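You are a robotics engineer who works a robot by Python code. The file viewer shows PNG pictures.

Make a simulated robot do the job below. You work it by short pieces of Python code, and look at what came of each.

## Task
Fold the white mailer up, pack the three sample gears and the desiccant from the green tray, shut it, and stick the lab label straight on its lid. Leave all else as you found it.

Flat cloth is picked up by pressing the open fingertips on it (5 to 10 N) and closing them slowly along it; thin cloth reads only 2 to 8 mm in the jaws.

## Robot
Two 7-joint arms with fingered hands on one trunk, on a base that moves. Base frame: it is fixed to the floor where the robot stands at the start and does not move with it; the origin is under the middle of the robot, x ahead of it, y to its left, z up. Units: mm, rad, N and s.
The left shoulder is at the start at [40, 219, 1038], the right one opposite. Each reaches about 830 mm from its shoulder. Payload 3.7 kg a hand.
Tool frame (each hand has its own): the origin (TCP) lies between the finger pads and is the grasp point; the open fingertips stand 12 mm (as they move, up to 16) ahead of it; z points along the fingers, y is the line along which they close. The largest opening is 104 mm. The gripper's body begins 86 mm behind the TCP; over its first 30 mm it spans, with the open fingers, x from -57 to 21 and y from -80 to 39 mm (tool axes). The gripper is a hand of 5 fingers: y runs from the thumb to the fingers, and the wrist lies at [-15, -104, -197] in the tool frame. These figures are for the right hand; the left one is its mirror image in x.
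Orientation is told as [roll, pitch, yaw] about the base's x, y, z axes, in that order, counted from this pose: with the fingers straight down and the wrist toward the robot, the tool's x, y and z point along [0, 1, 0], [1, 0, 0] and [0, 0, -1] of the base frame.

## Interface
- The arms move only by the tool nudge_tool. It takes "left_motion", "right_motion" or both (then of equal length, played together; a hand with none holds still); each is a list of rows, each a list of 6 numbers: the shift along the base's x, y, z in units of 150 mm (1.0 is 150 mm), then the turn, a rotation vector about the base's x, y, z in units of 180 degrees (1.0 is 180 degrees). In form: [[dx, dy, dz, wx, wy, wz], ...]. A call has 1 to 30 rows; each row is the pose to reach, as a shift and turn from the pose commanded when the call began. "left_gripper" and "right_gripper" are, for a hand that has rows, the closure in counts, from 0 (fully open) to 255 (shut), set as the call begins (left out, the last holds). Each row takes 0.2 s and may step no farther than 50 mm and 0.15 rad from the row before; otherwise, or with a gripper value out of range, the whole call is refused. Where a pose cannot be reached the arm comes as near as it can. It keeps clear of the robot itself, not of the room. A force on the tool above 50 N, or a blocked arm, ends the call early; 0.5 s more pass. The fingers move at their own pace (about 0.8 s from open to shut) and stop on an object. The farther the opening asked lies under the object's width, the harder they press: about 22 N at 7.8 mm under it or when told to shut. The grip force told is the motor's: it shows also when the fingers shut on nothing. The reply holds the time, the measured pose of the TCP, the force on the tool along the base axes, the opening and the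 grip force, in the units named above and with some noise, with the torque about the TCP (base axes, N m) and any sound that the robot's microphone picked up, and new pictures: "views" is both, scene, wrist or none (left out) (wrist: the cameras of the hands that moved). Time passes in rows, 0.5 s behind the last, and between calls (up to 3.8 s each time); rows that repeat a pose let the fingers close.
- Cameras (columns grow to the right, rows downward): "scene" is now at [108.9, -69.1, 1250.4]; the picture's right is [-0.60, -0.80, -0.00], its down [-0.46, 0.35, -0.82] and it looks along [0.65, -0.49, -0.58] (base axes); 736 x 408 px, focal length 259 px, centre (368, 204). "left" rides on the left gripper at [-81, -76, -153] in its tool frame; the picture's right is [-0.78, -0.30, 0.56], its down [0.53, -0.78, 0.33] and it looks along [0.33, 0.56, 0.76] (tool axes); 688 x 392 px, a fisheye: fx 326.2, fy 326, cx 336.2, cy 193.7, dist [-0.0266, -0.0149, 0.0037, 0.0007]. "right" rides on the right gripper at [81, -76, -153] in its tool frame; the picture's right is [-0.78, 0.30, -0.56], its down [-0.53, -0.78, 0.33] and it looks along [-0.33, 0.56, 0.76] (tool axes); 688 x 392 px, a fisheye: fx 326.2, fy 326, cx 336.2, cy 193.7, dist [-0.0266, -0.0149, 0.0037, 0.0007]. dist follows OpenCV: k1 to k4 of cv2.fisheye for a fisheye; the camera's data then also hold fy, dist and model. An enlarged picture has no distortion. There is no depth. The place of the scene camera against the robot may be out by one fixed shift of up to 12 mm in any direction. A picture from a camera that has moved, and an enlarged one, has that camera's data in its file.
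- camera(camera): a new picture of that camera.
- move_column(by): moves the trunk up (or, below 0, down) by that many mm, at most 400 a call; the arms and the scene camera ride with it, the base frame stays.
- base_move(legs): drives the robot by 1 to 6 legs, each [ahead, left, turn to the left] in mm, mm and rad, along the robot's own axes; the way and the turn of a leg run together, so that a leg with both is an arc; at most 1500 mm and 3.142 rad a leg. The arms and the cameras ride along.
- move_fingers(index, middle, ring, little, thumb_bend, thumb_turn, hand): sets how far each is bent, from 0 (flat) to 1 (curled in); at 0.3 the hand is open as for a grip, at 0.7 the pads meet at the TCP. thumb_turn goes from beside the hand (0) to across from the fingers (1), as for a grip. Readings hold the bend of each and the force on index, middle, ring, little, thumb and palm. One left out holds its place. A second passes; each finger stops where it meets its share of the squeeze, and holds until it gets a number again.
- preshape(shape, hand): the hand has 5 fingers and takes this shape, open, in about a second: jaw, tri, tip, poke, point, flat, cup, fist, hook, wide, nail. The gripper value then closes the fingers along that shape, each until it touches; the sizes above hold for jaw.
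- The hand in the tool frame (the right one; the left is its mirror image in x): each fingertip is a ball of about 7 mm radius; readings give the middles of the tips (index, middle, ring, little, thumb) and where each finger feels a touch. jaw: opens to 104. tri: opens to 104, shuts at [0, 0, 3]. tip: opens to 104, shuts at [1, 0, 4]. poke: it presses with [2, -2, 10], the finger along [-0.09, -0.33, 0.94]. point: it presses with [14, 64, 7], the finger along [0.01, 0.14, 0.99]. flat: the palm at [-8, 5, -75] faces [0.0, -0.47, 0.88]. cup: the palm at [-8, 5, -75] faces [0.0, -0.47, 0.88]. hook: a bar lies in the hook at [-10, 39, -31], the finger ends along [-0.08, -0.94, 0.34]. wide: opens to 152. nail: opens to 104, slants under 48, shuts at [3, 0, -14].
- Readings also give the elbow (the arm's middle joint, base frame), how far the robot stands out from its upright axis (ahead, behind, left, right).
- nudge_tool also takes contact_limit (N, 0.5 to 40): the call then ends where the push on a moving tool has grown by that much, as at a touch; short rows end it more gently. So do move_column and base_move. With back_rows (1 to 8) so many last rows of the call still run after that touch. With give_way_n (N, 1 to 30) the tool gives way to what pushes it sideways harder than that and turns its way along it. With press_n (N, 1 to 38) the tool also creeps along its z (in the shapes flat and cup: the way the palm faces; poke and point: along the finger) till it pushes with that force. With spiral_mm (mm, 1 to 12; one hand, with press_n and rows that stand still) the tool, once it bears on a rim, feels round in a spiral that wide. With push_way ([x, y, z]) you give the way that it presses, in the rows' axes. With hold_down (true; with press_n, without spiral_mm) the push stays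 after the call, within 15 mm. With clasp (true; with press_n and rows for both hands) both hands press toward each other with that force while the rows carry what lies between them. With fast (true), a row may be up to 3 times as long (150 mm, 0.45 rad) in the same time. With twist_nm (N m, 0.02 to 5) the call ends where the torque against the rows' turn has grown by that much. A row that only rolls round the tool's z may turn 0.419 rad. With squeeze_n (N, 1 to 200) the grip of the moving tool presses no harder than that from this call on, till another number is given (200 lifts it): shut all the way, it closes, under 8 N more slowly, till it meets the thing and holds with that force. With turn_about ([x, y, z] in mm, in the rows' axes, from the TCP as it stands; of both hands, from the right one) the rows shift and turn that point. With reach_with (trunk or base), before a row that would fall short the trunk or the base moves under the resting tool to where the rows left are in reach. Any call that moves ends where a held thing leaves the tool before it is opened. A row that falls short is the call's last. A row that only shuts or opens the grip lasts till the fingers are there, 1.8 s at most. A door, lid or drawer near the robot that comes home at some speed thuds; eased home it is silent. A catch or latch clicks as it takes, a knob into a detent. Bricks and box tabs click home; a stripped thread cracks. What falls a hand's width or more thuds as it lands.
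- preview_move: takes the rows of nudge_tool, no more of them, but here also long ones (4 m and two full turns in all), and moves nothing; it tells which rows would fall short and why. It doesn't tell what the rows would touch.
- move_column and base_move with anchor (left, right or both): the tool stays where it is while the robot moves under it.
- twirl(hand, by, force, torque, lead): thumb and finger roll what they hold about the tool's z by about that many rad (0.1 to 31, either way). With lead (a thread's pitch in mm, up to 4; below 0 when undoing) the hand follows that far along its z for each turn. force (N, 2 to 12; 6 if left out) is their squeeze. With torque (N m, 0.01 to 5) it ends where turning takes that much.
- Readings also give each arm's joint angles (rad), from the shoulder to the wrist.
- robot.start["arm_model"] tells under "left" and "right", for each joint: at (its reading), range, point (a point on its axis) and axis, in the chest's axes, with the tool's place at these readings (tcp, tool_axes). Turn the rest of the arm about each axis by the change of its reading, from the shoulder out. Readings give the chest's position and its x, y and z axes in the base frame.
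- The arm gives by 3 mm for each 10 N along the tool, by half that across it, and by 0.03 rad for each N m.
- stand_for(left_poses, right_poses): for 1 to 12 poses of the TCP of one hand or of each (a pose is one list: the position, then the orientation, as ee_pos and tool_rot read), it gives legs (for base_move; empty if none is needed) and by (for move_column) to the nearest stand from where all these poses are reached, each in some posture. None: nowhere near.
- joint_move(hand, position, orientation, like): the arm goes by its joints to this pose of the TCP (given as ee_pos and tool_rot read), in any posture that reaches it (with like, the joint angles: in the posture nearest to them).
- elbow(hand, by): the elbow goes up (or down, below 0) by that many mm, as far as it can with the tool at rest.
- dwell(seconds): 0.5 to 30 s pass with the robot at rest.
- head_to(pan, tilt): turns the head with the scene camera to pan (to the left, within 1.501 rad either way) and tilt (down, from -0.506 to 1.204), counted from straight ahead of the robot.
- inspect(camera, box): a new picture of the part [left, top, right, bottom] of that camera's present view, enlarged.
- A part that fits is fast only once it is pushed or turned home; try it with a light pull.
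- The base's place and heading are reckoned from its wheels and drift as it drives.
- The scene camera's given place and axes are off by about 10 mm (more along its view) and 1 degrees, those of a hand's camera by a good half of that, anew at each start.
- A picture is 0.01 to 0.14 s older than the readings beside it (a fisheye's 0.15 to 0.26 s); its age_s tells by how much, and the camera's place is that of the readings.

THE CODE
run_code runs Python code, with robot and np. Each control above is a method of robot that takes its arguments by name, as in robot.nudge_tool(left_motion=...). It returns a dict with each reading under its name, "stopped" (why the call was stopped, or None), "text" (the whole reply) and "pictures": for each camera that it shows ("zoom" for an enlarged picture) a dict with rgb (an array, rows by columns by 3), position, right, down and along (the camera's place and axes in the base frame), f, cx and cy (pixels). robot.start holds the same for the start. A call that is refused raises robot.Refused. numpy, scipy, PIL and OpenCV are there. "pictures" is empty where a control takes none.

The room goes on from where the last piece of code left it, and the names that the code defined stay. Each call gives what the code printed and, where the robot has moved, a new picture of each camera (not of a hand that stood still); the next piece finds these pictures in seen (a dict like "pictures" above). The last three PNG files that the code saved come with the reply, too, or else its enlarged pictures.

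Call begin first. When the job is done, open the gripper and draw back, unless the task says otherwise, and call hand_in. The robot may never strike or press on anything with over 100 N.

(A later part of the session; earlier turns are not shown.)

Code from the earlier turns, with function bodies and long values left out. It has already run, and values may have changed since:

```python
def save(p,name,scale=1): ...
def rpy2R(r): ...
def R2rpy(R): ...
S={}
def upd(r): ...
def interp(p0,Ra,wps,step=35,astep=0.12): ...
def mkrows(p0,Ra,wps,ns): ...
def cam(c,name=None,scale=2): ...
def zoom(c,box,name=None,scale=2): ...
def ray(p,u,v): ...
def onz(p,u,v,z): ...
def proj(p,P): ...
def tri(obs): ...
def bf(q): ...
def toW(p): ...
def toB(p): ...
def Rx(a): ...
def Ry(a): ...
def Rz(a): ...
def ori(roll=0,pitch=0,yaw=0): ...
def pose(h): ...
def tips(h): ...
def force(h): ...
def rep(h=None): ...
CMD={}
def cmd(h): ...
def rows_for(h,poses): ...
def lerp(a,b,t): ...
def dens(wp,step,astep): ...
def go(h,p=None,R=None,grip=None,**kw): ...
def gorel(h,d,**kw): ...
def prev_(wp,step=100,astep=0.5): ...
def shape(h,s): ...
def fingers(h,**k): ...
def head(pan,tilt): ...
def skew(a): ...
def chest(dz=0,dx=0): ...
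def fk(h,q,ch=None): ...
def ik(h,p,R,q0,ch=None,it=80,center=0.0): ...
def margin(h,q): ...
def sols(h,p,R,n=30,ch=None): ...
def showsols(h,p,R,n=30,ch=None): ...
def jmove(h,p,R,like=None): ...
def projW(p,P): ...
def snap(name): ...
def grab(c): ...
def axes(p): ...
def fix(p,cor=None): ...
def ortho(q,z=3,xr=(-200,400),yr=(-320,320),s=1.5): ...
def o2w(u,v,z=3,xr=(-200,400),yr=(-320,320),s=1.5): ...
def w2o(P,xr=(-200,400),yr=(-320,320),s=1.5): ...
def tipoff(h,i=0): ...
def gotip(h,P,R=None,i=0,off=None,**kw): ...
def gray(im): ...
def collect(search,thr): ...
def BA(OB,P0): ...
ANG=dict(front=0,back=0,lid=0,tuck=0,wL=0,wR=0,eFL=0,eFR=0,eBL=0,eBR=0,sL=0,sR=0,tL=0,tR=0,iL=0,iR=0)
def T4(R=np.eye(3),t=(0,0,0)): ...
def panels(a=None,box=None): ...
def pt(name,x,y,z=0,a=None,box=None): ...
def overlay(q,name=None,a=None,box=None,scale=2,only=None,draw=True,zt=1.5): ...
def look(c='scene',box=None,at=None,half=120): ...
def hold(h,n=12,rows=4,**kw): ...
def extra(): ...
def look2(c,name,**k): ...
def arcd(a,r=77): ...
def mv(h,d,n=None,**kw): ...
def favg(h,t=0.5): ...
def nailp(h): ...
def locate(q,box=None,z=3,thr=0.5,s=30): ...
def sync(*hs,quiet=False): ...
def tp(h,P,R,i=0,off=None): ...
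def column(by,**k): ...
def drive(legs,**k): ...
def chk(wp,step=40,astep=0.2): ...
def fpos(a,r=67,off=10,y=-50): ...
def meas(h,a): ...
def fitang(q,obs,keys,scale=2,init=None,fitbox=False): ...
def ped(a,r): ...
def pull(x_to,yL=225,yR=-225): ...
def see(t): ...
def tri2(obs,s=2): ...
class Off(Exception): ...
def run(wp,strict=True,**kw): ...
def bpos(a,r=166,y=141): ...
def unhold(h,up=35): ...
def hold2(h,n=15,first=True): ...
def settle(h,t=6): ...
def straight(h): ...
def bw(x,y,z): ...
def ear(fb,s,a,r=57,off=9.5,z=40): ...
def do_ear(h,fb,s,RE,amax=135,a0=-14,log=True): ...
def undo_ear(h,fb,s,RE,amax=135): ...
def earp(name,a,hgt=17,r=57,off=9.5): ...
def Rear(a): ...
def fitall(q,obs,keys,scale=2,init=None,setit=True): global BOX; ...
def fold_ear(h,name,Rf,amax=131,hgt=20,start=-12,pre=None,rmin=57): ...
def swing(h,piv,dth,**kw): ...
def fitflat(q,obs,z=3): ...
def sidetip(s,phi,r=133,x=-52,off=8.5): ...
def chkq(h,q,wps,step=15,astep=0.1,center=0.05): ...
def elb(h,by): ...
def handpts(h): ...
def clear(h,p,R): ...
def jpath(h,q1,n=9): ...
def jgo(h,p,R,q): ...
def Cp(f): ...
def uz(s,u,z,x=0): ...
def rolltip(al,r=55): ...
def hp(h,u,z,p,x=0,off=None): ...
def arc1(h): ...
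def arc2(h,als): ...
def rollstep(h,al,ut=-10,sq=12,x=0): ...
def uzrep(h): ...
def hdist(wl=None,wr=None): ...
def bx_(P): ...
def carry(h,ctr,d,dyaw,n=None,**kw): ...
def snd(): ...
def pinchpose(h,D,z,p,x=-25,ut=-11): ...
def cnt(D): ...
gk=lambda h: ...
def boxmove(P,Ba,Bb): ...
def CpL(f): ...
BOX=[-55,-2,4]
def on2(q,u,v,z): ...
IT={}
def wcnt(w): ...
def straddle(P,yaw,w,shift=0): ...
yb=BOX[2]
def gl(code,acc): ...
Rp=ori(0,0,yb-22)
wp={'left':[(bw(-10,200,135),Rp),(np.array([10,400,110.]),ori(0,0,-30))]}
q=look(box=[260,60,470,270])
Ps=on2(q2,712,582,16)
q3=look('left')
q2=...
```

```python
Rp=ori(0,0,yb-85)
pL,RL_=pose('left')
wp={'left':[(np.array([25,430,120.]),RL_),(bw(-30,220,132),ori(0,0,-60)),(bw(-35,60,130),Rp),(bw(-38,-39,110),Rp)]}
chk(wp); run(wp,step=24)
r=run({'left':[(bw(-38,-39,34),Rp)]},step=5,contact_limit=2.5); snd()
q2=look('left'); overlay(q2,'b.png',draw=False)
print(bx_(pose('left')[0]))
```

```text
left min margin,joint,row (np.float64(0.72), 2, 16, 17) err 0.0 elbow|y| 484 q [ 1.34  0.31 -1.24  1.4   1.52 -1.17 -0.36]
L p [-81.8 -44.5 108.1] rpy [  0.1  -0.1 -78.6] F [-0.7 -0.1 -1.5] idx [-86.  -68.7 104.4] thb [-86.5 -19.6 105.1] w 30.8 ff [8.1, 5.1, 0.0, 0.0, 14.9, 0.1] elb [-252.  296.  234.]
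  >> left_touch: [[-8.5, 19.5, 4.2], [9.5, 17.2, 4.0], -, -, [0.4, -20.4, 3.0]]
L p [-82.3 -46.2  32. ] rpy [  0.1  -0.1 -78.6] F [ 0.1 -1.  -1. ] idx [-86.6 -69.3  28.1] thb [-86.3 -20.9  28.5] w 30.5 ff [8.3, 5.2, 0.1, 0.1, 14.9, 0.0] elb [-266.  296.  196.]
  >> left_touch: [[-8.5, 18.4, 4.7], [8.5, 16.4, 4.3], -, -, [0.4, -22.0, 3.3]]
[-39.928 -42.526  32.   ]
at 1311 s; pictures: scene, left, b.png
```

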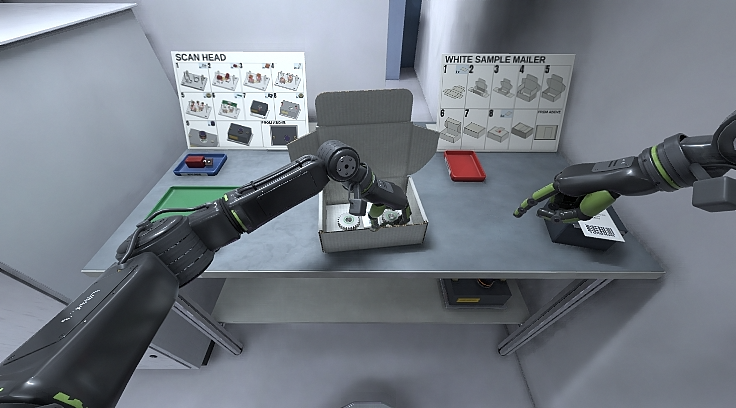

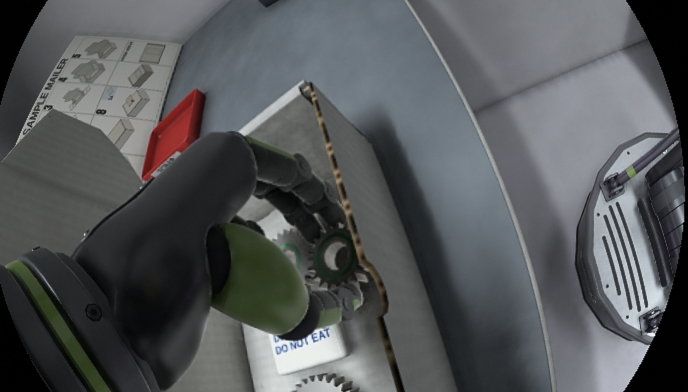

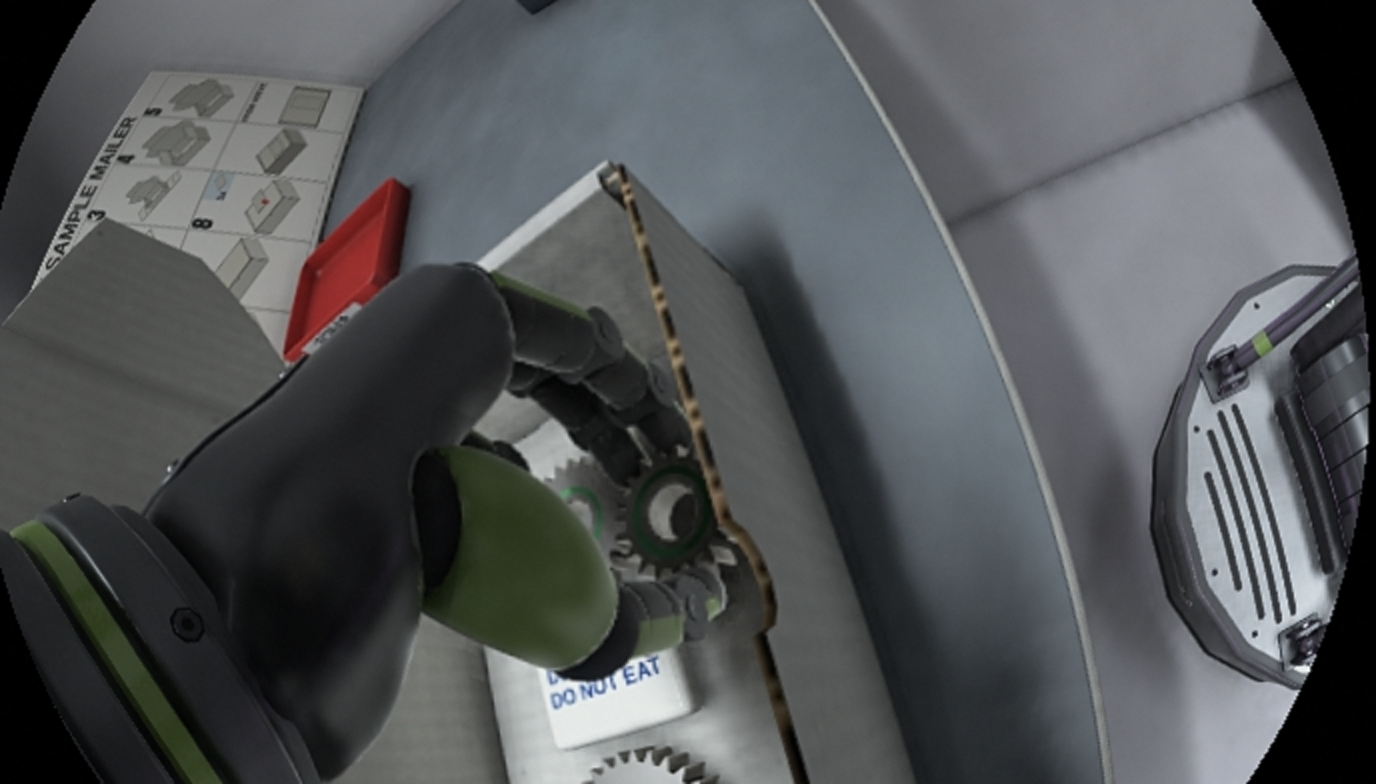

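```python
pL,RL_=cmd('left')
r=run({'left':[(pL+np.array([1,1,-24]),RL_)]},step=1.5,contact_limit=2.0); snd()
print(bx_(pose('left')[0]))
if pose('left')[0][2]<19:
    mv('left',(0,0,-0.5),quiet=True)
    run({'left':[(None,None)]*8},lg=wcnt(46))
    pL,RL_=cmd('left')
    run({'left':[(pL+np.array([0,0,30]),RL_),(bw(-36,-30,125),Rp)]},step=12,quiet=True); snd()
    run({'left':[(bw(-20,10,150),Rp)]})
q2=look('left'); overlay(q2,'b.png',draw=False)
```

```text
L p [-81.6 -42.5  15.5] rpy [  0.1   0.1 -78.6] F [-0.2  0.1  0.2] idx [-86.  -65.6  11.6] thb [-85.6 -17.1  12. ] w 31.0 ff [9.1, 5.2, 0.0, 0.0, 16.8, 0.0] elb [-268.  292.  189.]
STOPPED stopped in row 14 (left hand): the force on the tool changed by as much as was asked; the commanded pose now lies on the row's line, as far along as the tool got
  >> left_touch: [[-8.6, 17.3, 4.1], [9.7, 16.4, 3.7], -, -, [0.2, -21.6, 4.2]]
[-38.881 -38.868  15.5  ]
L p [-81.6 -42.5  15.5] rpy [  0.1  -0.1 -78.6] F [1.5 0.2 1.2] idx [-84.7 -73.2  11.2] thb [-88.4 -11.9  12.9] w 45.5 ff [0.0, 0.6, 0.0, 0.0, 0.0, 0.0] elb [-271.  293.  191.]
  >> left_touch: [-, [13.2, 28.0, 12.0], -, -, -]
L p [-67.4   7.7 149.2] rpy [  0.1  -0.1 -78.6] F [0.3 0.3 0.4] idx [-70.5 -23.  144.9] thb [-73.4  37.3 146.5] w 45.4 ff [0.1, 0.0, 0.0, 0.0, 0.1, 0.0] elb [-258.  324.  251.]
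at 1320 s; pictures: scene, left, b.png
```

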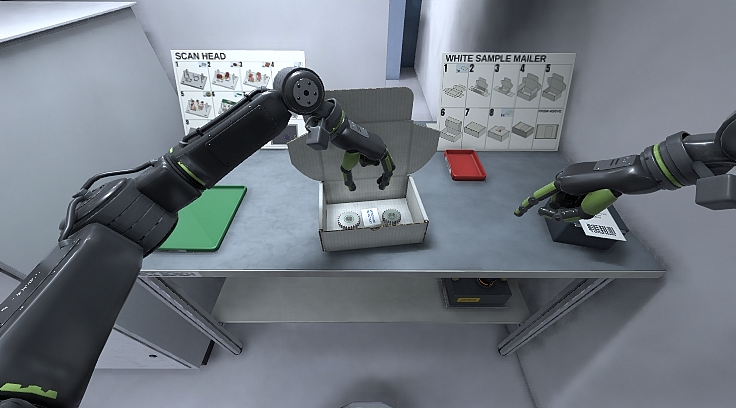

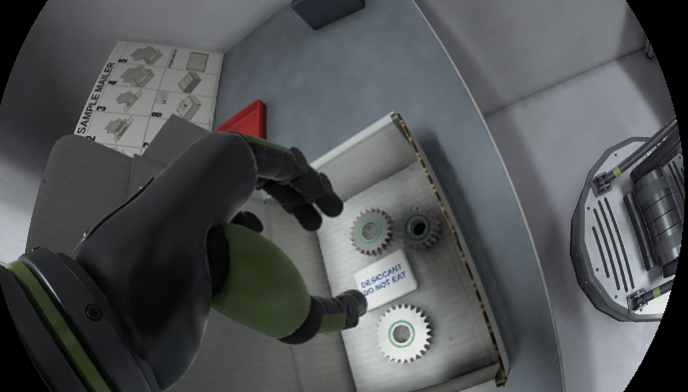

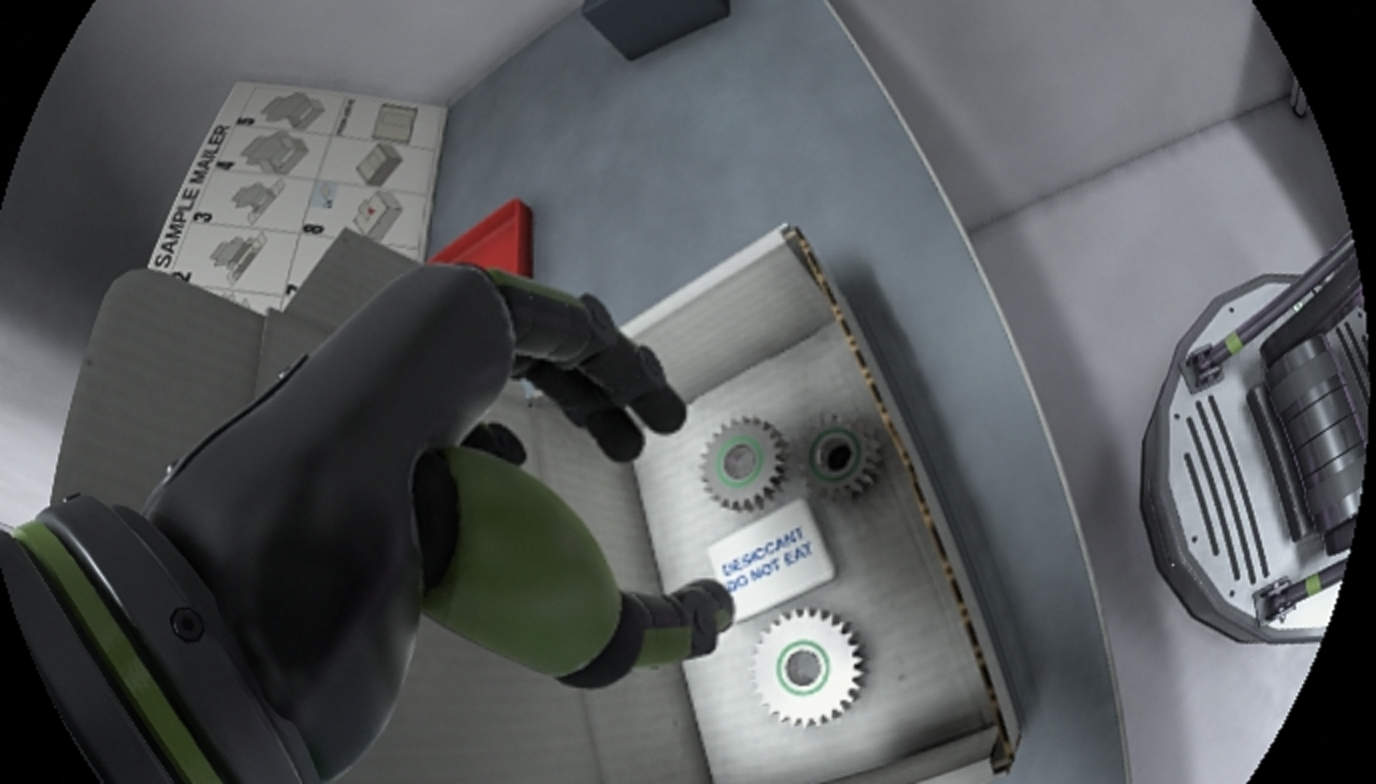

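```python
for nm,uv,z_ in [('mid',(742,460),15),('big',(803,667),15),('small',(833,457),15)]: print(nm,bx_(on2(q2,uv[0],uv[1],z_)).round(1))
wp={'left':[(bw(-60,120,170),ori(0,0,-70)),(np.array([-170,300,176.]),ori(0,5,-45))]}
chk(wp); run(wp)
shape('left','point') if shape.__code__.co_varnames[0]=='h' else shape('point','left')
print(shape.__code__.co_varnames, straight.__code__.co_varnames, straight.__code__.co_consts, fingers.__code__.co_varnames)
PN=panels()
print(type(PN))
for k_ in ['wL','tuck','lid']:
    print(k_,PN[k_])
```

```text
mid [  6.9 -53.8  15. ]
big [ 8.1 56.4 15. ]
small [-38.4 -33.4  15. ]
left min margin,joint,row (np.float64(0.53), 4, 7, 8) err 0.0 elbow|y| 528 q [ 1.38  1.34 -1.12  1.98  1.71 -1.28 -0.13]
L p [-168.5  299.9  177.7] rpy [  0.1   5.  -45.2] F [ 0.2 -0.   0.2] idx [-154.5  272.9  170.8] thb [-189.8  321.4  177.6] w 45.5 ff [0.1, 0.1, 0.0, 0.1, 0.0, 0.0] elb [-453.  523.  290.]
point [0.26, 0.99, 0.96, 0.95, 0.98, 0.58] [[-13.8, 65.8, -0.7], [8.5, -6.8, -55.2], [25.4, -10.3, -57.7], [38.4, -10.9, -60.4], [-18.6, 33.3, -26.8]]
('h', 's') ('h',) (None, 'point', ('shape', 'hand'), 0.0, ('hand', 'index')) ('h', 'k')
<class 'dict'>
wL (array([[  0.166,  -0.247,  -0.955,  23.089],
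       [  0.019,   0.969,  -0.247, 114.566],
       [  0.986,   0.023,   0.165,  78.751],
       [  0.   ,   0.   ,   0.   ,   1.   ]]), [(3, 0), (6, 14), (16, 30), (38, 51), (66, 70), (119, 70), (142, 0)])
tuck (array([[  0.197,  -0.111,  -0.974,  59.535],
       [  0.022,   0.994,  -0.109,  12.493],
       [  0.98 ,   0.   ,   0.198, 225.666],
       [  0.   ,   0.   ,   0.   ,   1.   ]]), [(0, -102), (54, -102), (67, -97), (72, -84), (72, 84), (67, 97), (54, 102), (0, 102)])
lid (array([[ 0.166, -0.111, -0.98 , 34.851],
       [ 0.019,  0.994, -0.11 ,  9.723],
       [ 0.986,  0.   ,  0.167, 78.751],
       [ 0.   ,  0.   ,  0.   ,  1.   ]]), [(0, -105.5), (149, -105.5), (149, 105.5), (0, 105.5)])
at 1325 s; pictures: scene, left
```

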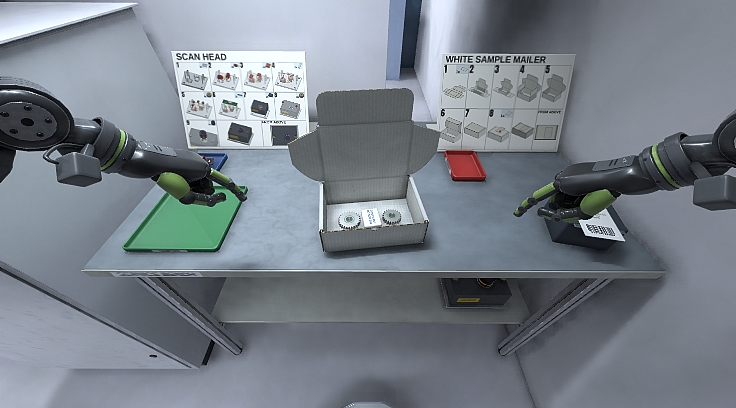

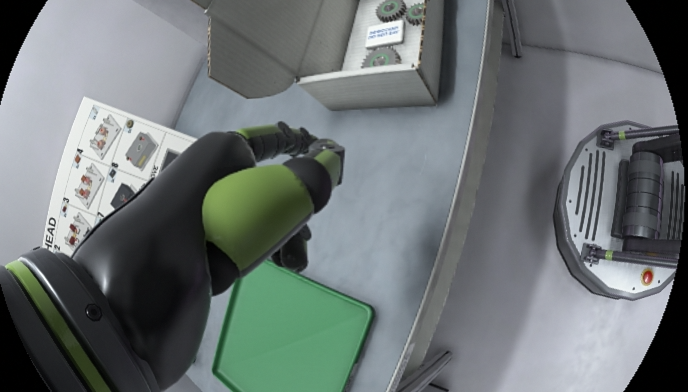

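```python
straight('left'); straight('right')
def lidp(xl,y,d,lam=None):
    # lid coords -> W ; lam = lean back from upright (deg)
    b=np.radians(ANG['back'])
    H=pt('lid',0,0); Hb=bx_(H)
    if lam is None: lam=90-ANG['back']-ANG['lid']
    l=np.radians(lam)
    return bw(Hb[0]+xl*np.sin(l)-d*np.cos(l),y,Hb[2]+xl*np.cos(l)+d*np.sin(l))
WY=22
def wingtip(h,phi,xl=88,a=14,gap=0,lam=None,rr=9):
    s=1 if h=='left' else -1
    p=np.radians(phi); y_=np.radians(WY)
    u=np.array([np.sin(p),np.cos(p)]); n=np.array([-np.cos(p),np.sin(p)])   # (d,y)
    if phi<90-WY:
        m=np.array([-np.sin(y_),np.cos(y_)]); dr=np.array([-np.cos(y_),-np.sin(y_)])
        T=70*u+(rr+gap)*m+a*dr
    else:
        T=(70-a)*u+(rr+gap)*n
    return lidp(xl,s*(105.5+T[1]),T[0],lam)
def Rw(h,pitch=-15): return ori(0,pitch,BOX[2]+(-WY if h=='left' else WY))
for h in ('left','right'):
    print(h,tipoff(h,0) if tipoff.__code__.co_argcount>1 else tipoff(h))
    print([bx_(wingtip(h,p_)).round(0).tolist() for p_ in (5,30,60,68,90,118)])
wp={h:[tp(h,wingtip(h,5,gap=40)+np.array([-60,0,10]),Rw(h)),tp(h,wingtip(h,5,gap=18),Rw(h))] for h in ('left','right')}
wfull={h:wp[h]+[tp(h,wingtip(h,p_),Rw(h)) for p_ in range(5,125,10)] for h in wp}
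chk(wfull)
print(hdist(wfull['left'][-1],wfull['right'][-1]))
```

```text
left [[-12.9, 97.4, -25.4], [9.5, -6.7, -56.9], [25.0, -9.9, -62.9], [37.5, -9.5, -66.6], [-17.7, 31.0, -27.0]]
right [[8.1, 55.8, 4.1], [-8.4, -7.4, -57.3], [-24.8, -9.4, -62.8], [-37.0, -10.1, -67.1], [18.0, 31.1, -27.1]]
left [-11.5  95.9 -23.5]
[[107.0, 178.0, 164.0], [79.0, 169.0, 169.0], [54.0, 144.0, 173.0], [50.0, 135.0, 174.0], [42.0, 114.0, 175.0], [44.0, 87.0, 174.0]]
right [ 8.1 55.8  4.1]
[[107.0, -178.0, 164.0], [79.0, -169.0, 169.0], [54.0, -144.0, 173.0], [50.0, -135.0, 174.0], [42.0, -114.0, 175.0], [44.0, -87.0, 174.0]]
left min margin,joint,row (np.float64(0.32), 4, 17, 20) err 0.0 elbow|y| 528 q [ 1.19  0.87 -1.21  2.17  0.64 -1.25  1.04]
right min margin,joint,row (np.float64(0.54), 4, 0, 20) err 0.0 elbow|y| 520 q [ 1.25  0.79 -1.11  1.87  0.97 -1.05  0.55]
(127, np.int64(16), np.int64(16))
at 1334 s; pictures: scene, right, left
```

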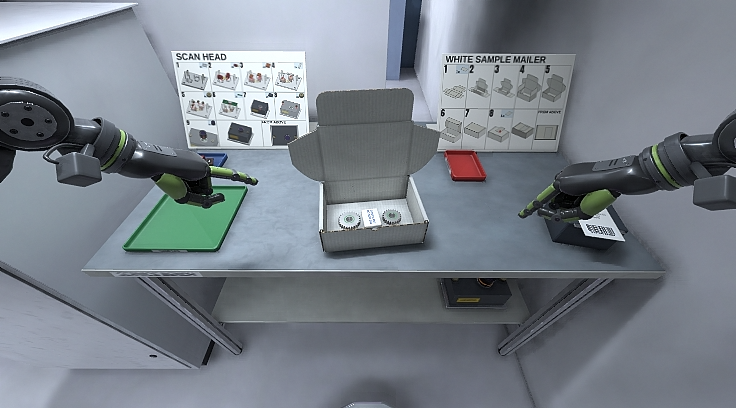

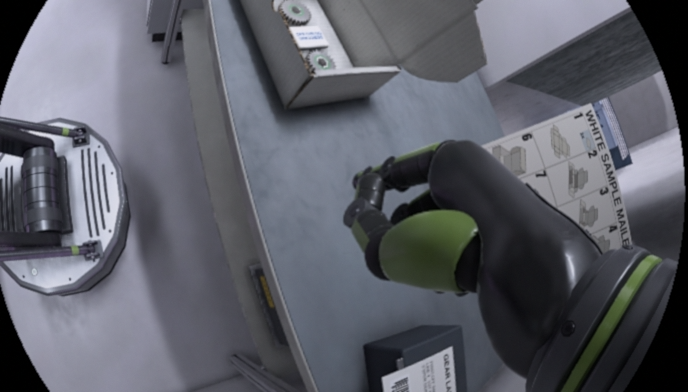

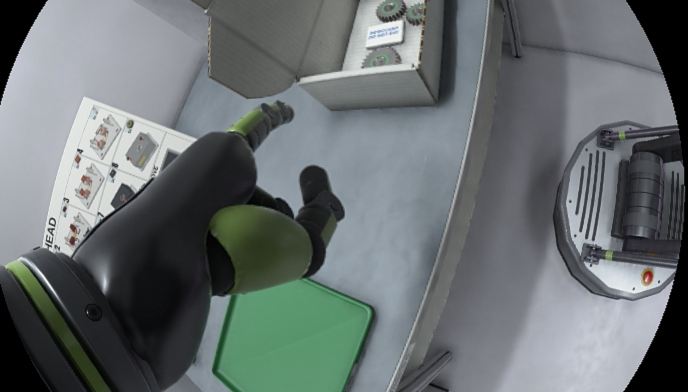

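```python
print(S['right_bend'],S['left_bend'],S['right_finger forces'])
r=robot.move_fingers(hand='right',index=0.0); upd(r)
print(r['text'][:300]); print(S['right_bend'],S['right_fingertips'],S['right_finger forces'])
upd(robot.dwell(seconds=1))
print(S['right_bend'],S['right_fingertips'],S['left_bend'],S['left_fingertips'])
```

```text
[0.32, 1.0, 1.0, 1.0, 0.99, 0.87] [0.0, 1.0, 1.0, 1.0, 0.99, 0.87] [0.0, 0.0, 0.0, 0.0, 0.1, 0.1]
clock: 1335.6
left_ee_pos: [400.9, 406.8, 997.2]
left_tool_rot: [0.002, 0.085, -0.674]
left_ft_force: [-0.3, 0.9, 0.1]
left_mean force: [0.16, 0.02, 0.14]
left_torque: [0.0, 0.02, -0.02]
left_width: 50.0
left_grip_force: 0.1
left_shape: fingers
left_bend: [0.0, 1.0, 1.0, 1.0, 0.99, 0.87]
left_finger
[0.31, 1.0, 1.0, 1.0, 0.99, 0.87] [[9.9, 56.6, 4.4], [-8.4, -7.4, -57.3], [-24.8, -9.4, -62.8], [-37.0, -10.1, -67.1], [18.0, 31.1, -27.1]] [0.0, 0.0, 0.0, 0.0, 0.0, 0.0]
[0.32, 1.0, 1.0, 1.0, 0.99, 0.87] [[8.4, 55.0, 4.0], [-8.4, -7.4, -57.3], [-24.8, -9.4, -62.8], [-37.0, -10.1, -67.1], [18.5, 31.0, -26.0]] [0.0, 1.0, 1.0, 1.0, 0.99, 0.87] [[-11.5, 95.9, -23.5], [9.5, -6.7, -56.9], [25.0, -9.9, -62.9], [37.5, -9.5, -66.6], [-17.7, 31.0, -27.0]]
at 1337 s; pictures: scene
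```

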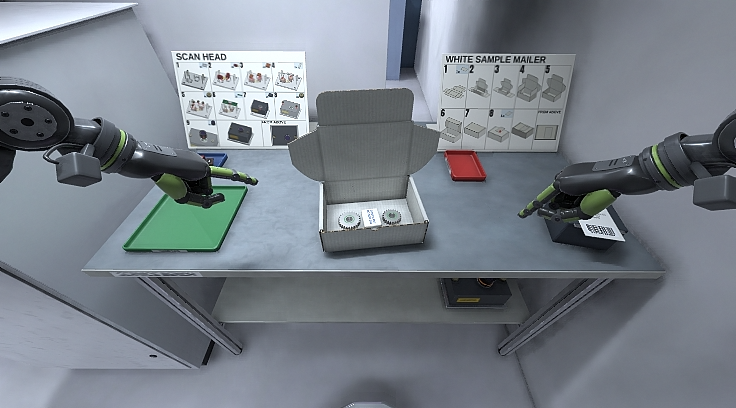

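```python
print(r['text'])
q=look(box=[490,140,650,260]); overlay(q,'a.png',draw=False)
```

```text
clock: 1335.6
left_ee_pos: [400.9, 406.8, 997.2]
left_tool_rot: [0.002, 0.085, -0.674]
left_ft_force: [-0.3, 0.9, 0.1]
left_mean force: [0.16, 0.02, 0.14]
left_torque: [0.0, 0.02, -0.02]
left_width: 50.0
left_grip_force: 0.1
left_shape: fingers
left_bend: [0.0, 1.0, 1.0, 1.0, 0.99, 0.87]
left_finger forces: [0.0, 0.1, 0.1, 0.0, 0.0, 0.0]
left_fingertips: [[-11.5, 95.9, -23.5], [9.5, -6.7, -56.9], [25.0, -9.9, -62.9], [37.5, -9.5, -66.6], [-17.7, 31.0, -27.0]]
left_joint angles: [1.161, 1.302, -0.857, 1.974, 1.667, -1.349, -0.131]
left_elbow: [92.8, 595.9, 1109.2]
right_ee_pos: [436.9, -209.5, 996.8]
right_tool_rot: [0.0, 0.087, 0.902]
right_ft_force: [-0.1, -0.4, -0.4]
right_mean force: [0.19, -0.06, -0.1]
right_torque: [0.01, 0.01, 0.03]
right_width: 25.5
right_grip_force: 0.1
right_shape: fingers
right_bend: [0.31, 1.0, 1.0, 1.0, 0.99, 0.87]
right_finger forces: [0.0, 0.0, 0.0, 0.0, 0.0, 0.0]
right_fingertips: [[9.9, 56.6, 4.4], [-8.4, -7.4, -57.3], [-24.8, -9.4, -62.8], [-37.0, -10.1, -67.1], [18.0, 31.1, -27.1]]
right_joint angles: [1.41, 1.433, -1.162, 2.021, 1.778, -1.258, -0.213]
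right_elbow: [161.6, -449.2, 1133.7]
trunk travel left (down, up): [-373.0, 98.0]
robot x, y, heading: [10.8, 65.1, 0.096]
stands out: [497.0, 362.0, 593.0, 598.0]
chest position: [9.8, 65.4, 1134.1]
chest axes: [[0.9953, 0.0972, -0.0009], [-0.0972, 0.9953, 0.0001], [0.0009, 0.0, 1.0]]
head pan, tilt: [0.002, 0.799]
at 1337 s; pictures: a.png
```

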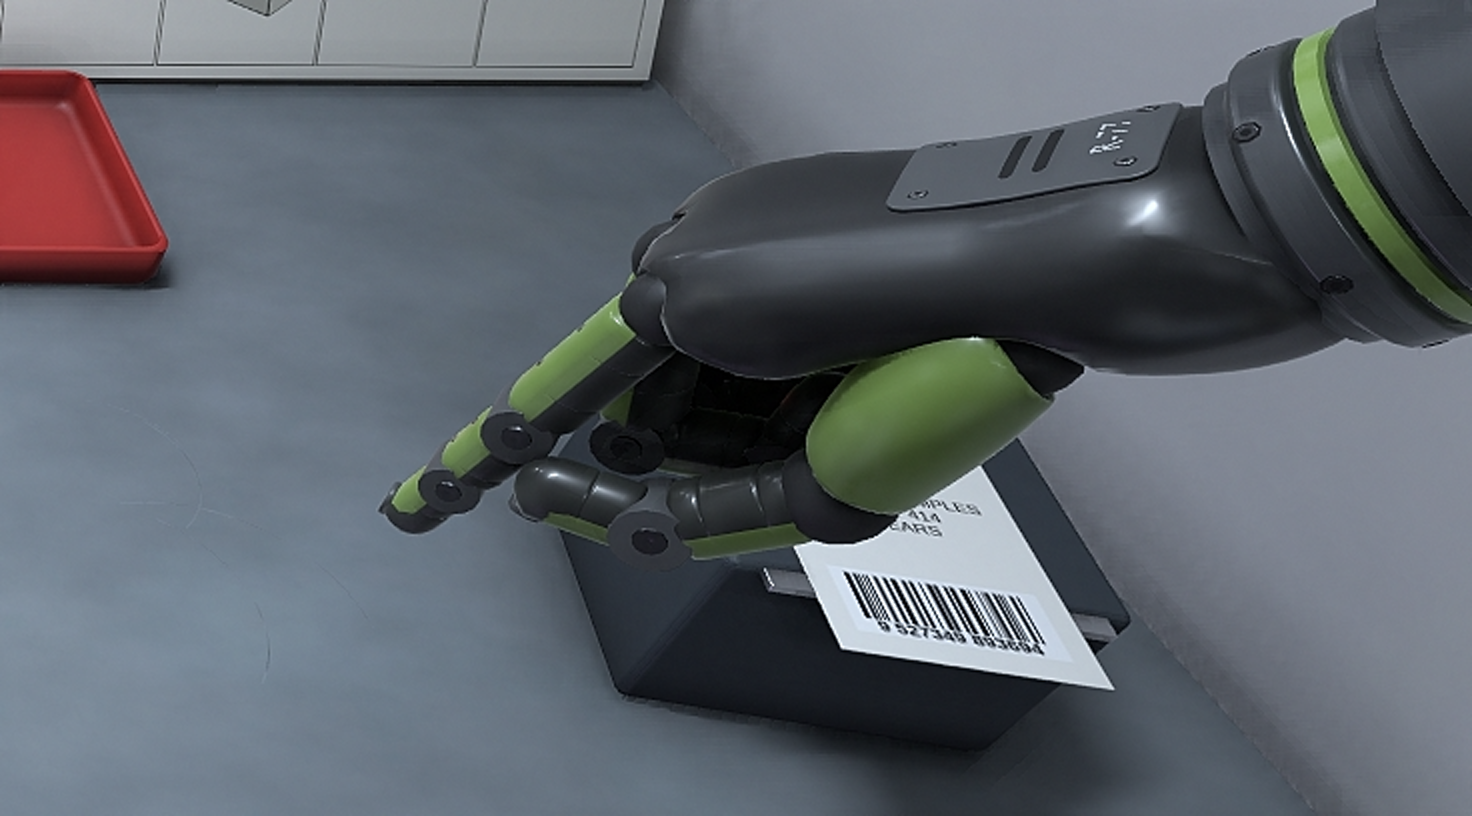

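```python
run({'right':[(None,None)]*2,'left':[(None,None)]*2},squeeze_n=200,quiet=True)
upd(robot.dwell(seconds=0.5)); print(S['right_bend'],S['right_fingertips'][0])
upd(robot.move_fingers(hand='right',index=0.0)); print(S['right_bend'],S['right_fingertips'][0])
upd(robot.dwell(seconds=0.5)); print(S['right_bend'],S['right_fingertips'][0],S['left_fingertips'][0])
```

```text
[0.24, 1.0, 1.0, 1.0, 0.98, 0.87] [9.3, 65.8, 0.4]
[0.22, 1.0, 1.0, 1.0, 0.98, 0.87] [8.9, 69.0, -1.6]
[0.19, 1.0, 1.0, 1.0, 0.98, 0.87] [9.4, 73.2, -3.8] [-11.5, 95.9, -23.5]
at 1340 s; pictures: scene, right
```

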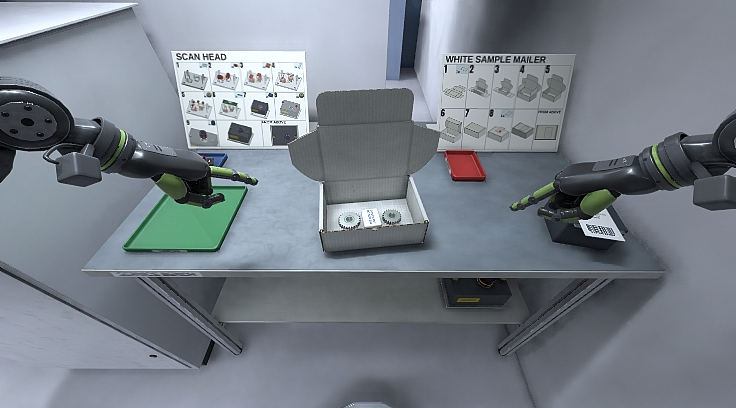

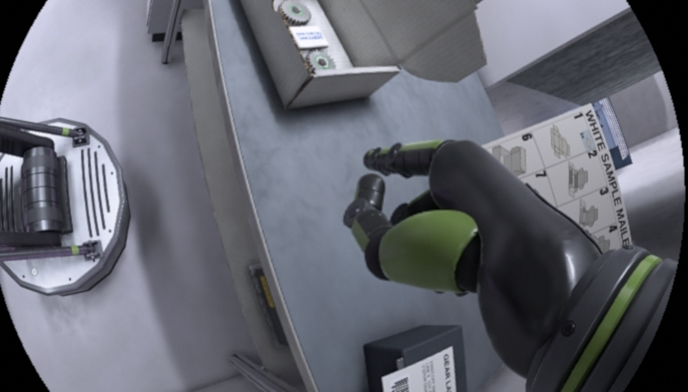

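```python
shape('right','jaw')
run({'right':[(None,None)]*5},rg=0,quiet=True)
print(S['right_bend'],S['right_fingertips'])
straight('right')
upd(robot.dwell(seconds=1)); print(S['right_bend'],S['right_fingertips'],S['right_finger forces'])
```

```text
jaw [0.31, 0.33, 0.33, 0.43, 0.35, 0.98] [[7.6, 58.7, 1.6], [-9.6, 54.8, 3.4], [-27.7, 54.9, 0.6], [-43.6, 44.3, -13.6], [1.3, -55.3, 3.0]]
[0.31, 0.3, 0.3, 0.31, 0.3, 0.97] [[7.6, 58.7, 1.6], [-11.1, 59.3, 3.9], [-27.0, 59.9, -0.2], [-43.2, 57.1, -18.0], [-0.8, -58.6, 2.3]]
right [[11.9, 95.9, -25.8], [-10.1, -8.4, -57.9], [-25.2, -9.8, -62.5], [-36.8, -10.3, -67.2], [17.9, 30.9, -26.7]]
[0.0, 1.0, 1.0, 1.0, 0.99, 0.87] [[11.9, 95.9, -25.8], [-10.1, -8.4, -57.9], [-25.2, -9.8, -62.5], [-36.8, -10.3, -67.2], [17.9, 30.9, -26.7]] [0.0, 0.0, 0.1, 0.1, 0.1, 0.0]
at 1348 s; pictures: scene, right
```

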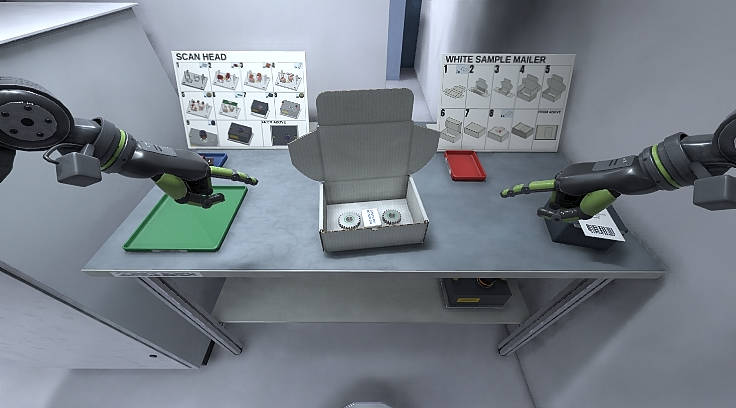

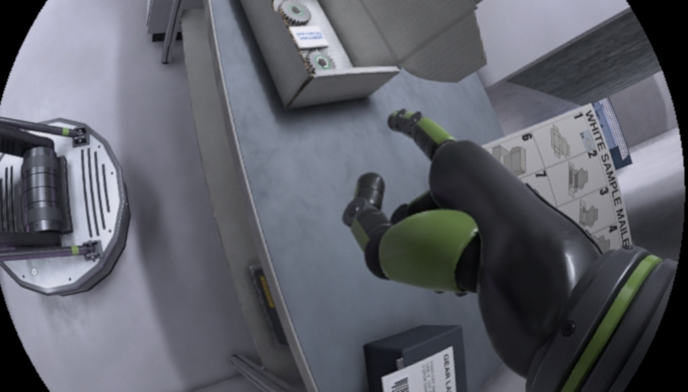

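```python
wp={h:[tp(h,wingtip(h,5,gap=45)+np.array([-80,0,15]),Rw(h)),tp(h,wingtip(h,5,gap=18),Rw(h))] for h in ('left','right')}
chk(wp)
run(wp); sync()
q=look(box=[260,60,470,270]); overlay(q,'a.png')
q2=look('left'); overlay(q2,'b.png',only=['wL','lid','tuck'])
q3=look('right'); overlay(q3,'c.png',only=['wR','lid','tuck'])
```

```text
left min margin,joint,row (np.float64(0.33), 4, 4, 7) err 0.0 elbow|y| 531 q [ 1.02  1.05 -1.    1.92  0.85 -0.97  0.64]
right min margin,joint,row (np.float64(0.52), 4, 0, 7) err 0.0 elbow|y| 522 q [ 1.14  0.89 -1.05  1.54  1.24 -0.82  0.06]
L p [-35.6 243.3 112.5] rpy [ -0.  -14.9 -15.8] F [-0.6 -0.2 -0.3] idx [ 44.7 208.7 159.9] thb [-18.2 220.  146.6] w 50.0 ff [0.0, 0.0, 0.1, 0.0, 0.1, 0.0] elb [-399.  491.  233.]
R p [  19.8 -235.1  114.2] rpy [  0.3 -15.   28.5] F [ 0.3 -0.1  0.1] idx [  89.7 -183.8  164. ] thb [  31.4 -208.6  148.1] w 50.7 ff [0.0, 0.0, 0.0, 0.0, 0.1, 0.0] elb [-364. -461.  264.]
at 1351 s; pictures: scene, right, left, a.png, b.png, c.png
```

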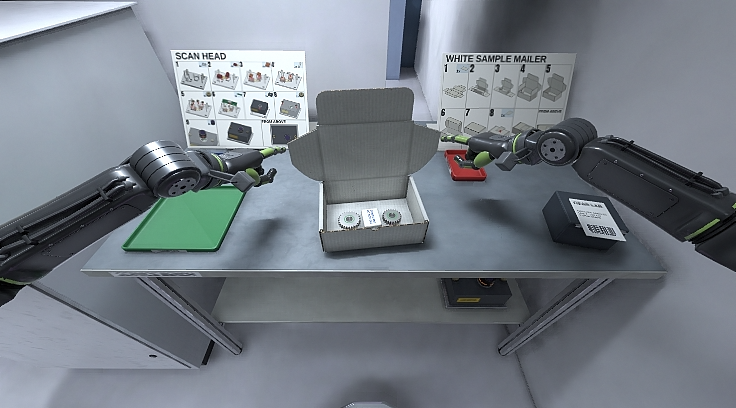

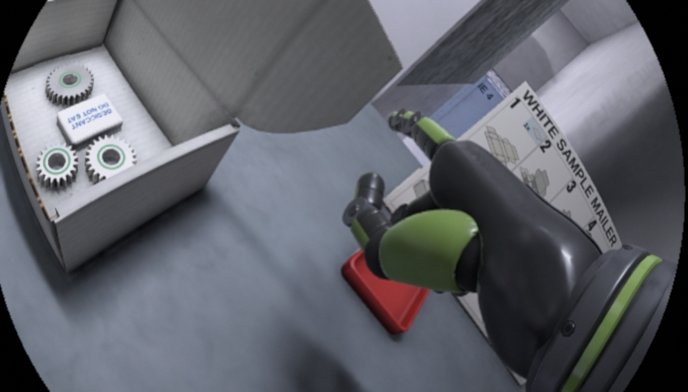

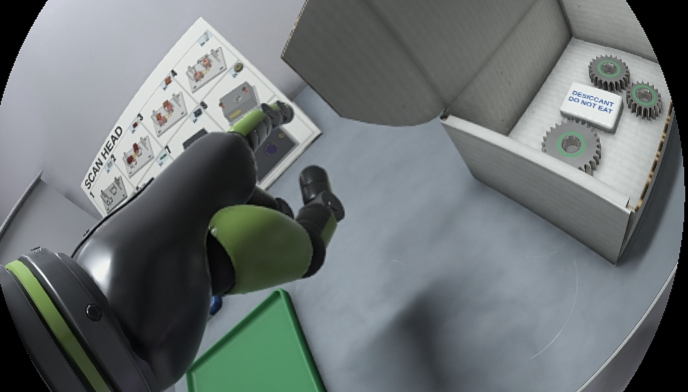

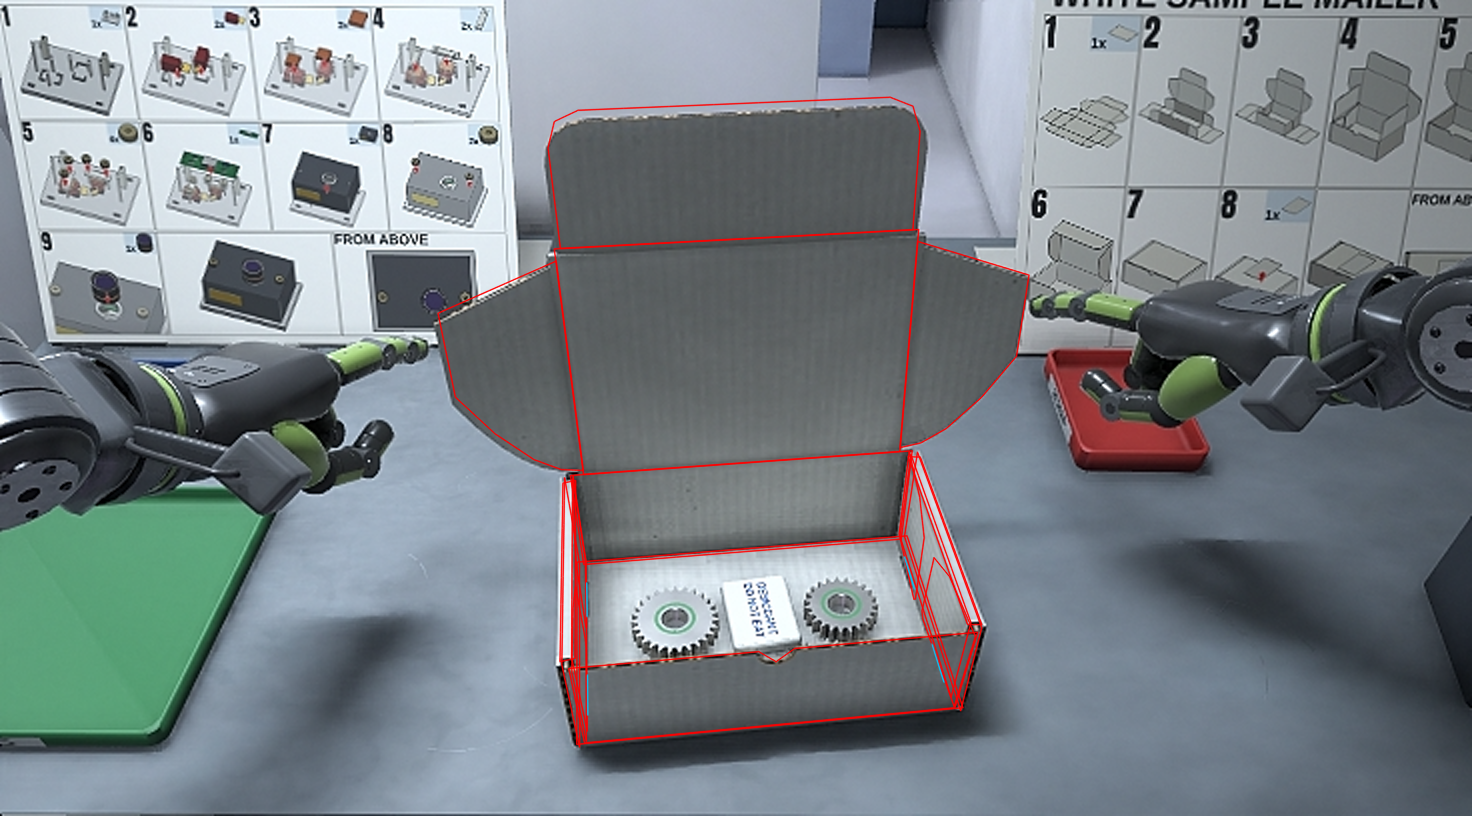

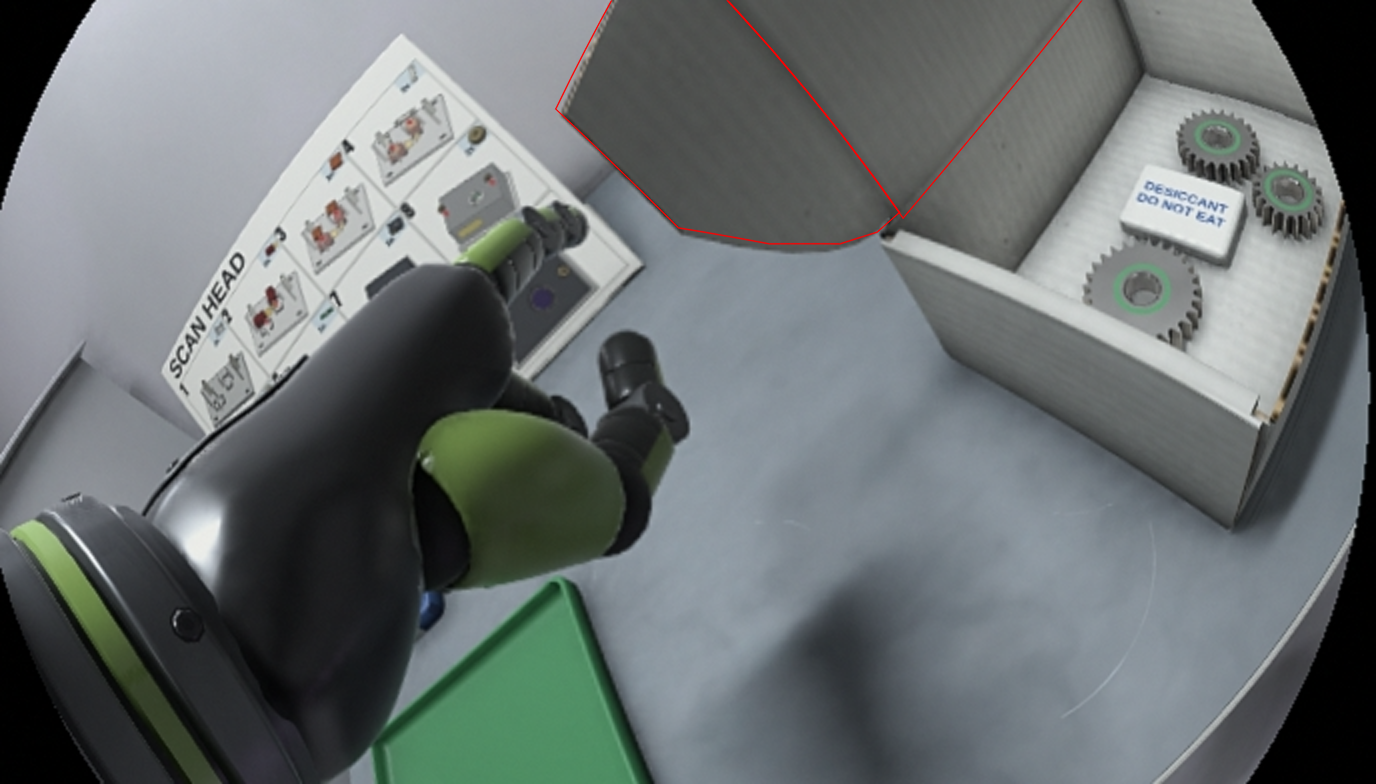

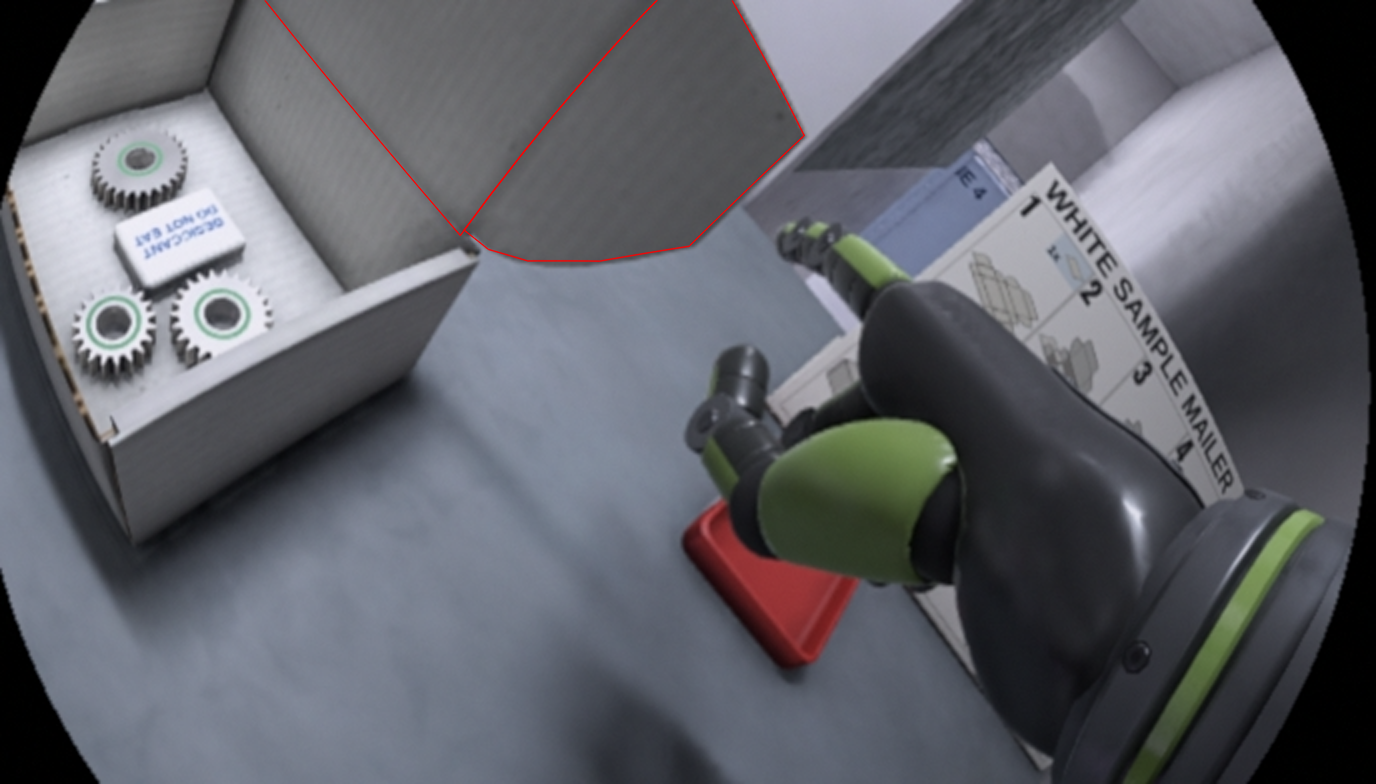

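```python
qa=look('right',box=[0,15,140,95]); overlay(qa,'a.png',draw=False)
qb=look('left',box=[548,5,688,85]); overlay(qb,'b.png',draw=False)
```

```text
at 1351 s; pictures: a.png, b.png
```

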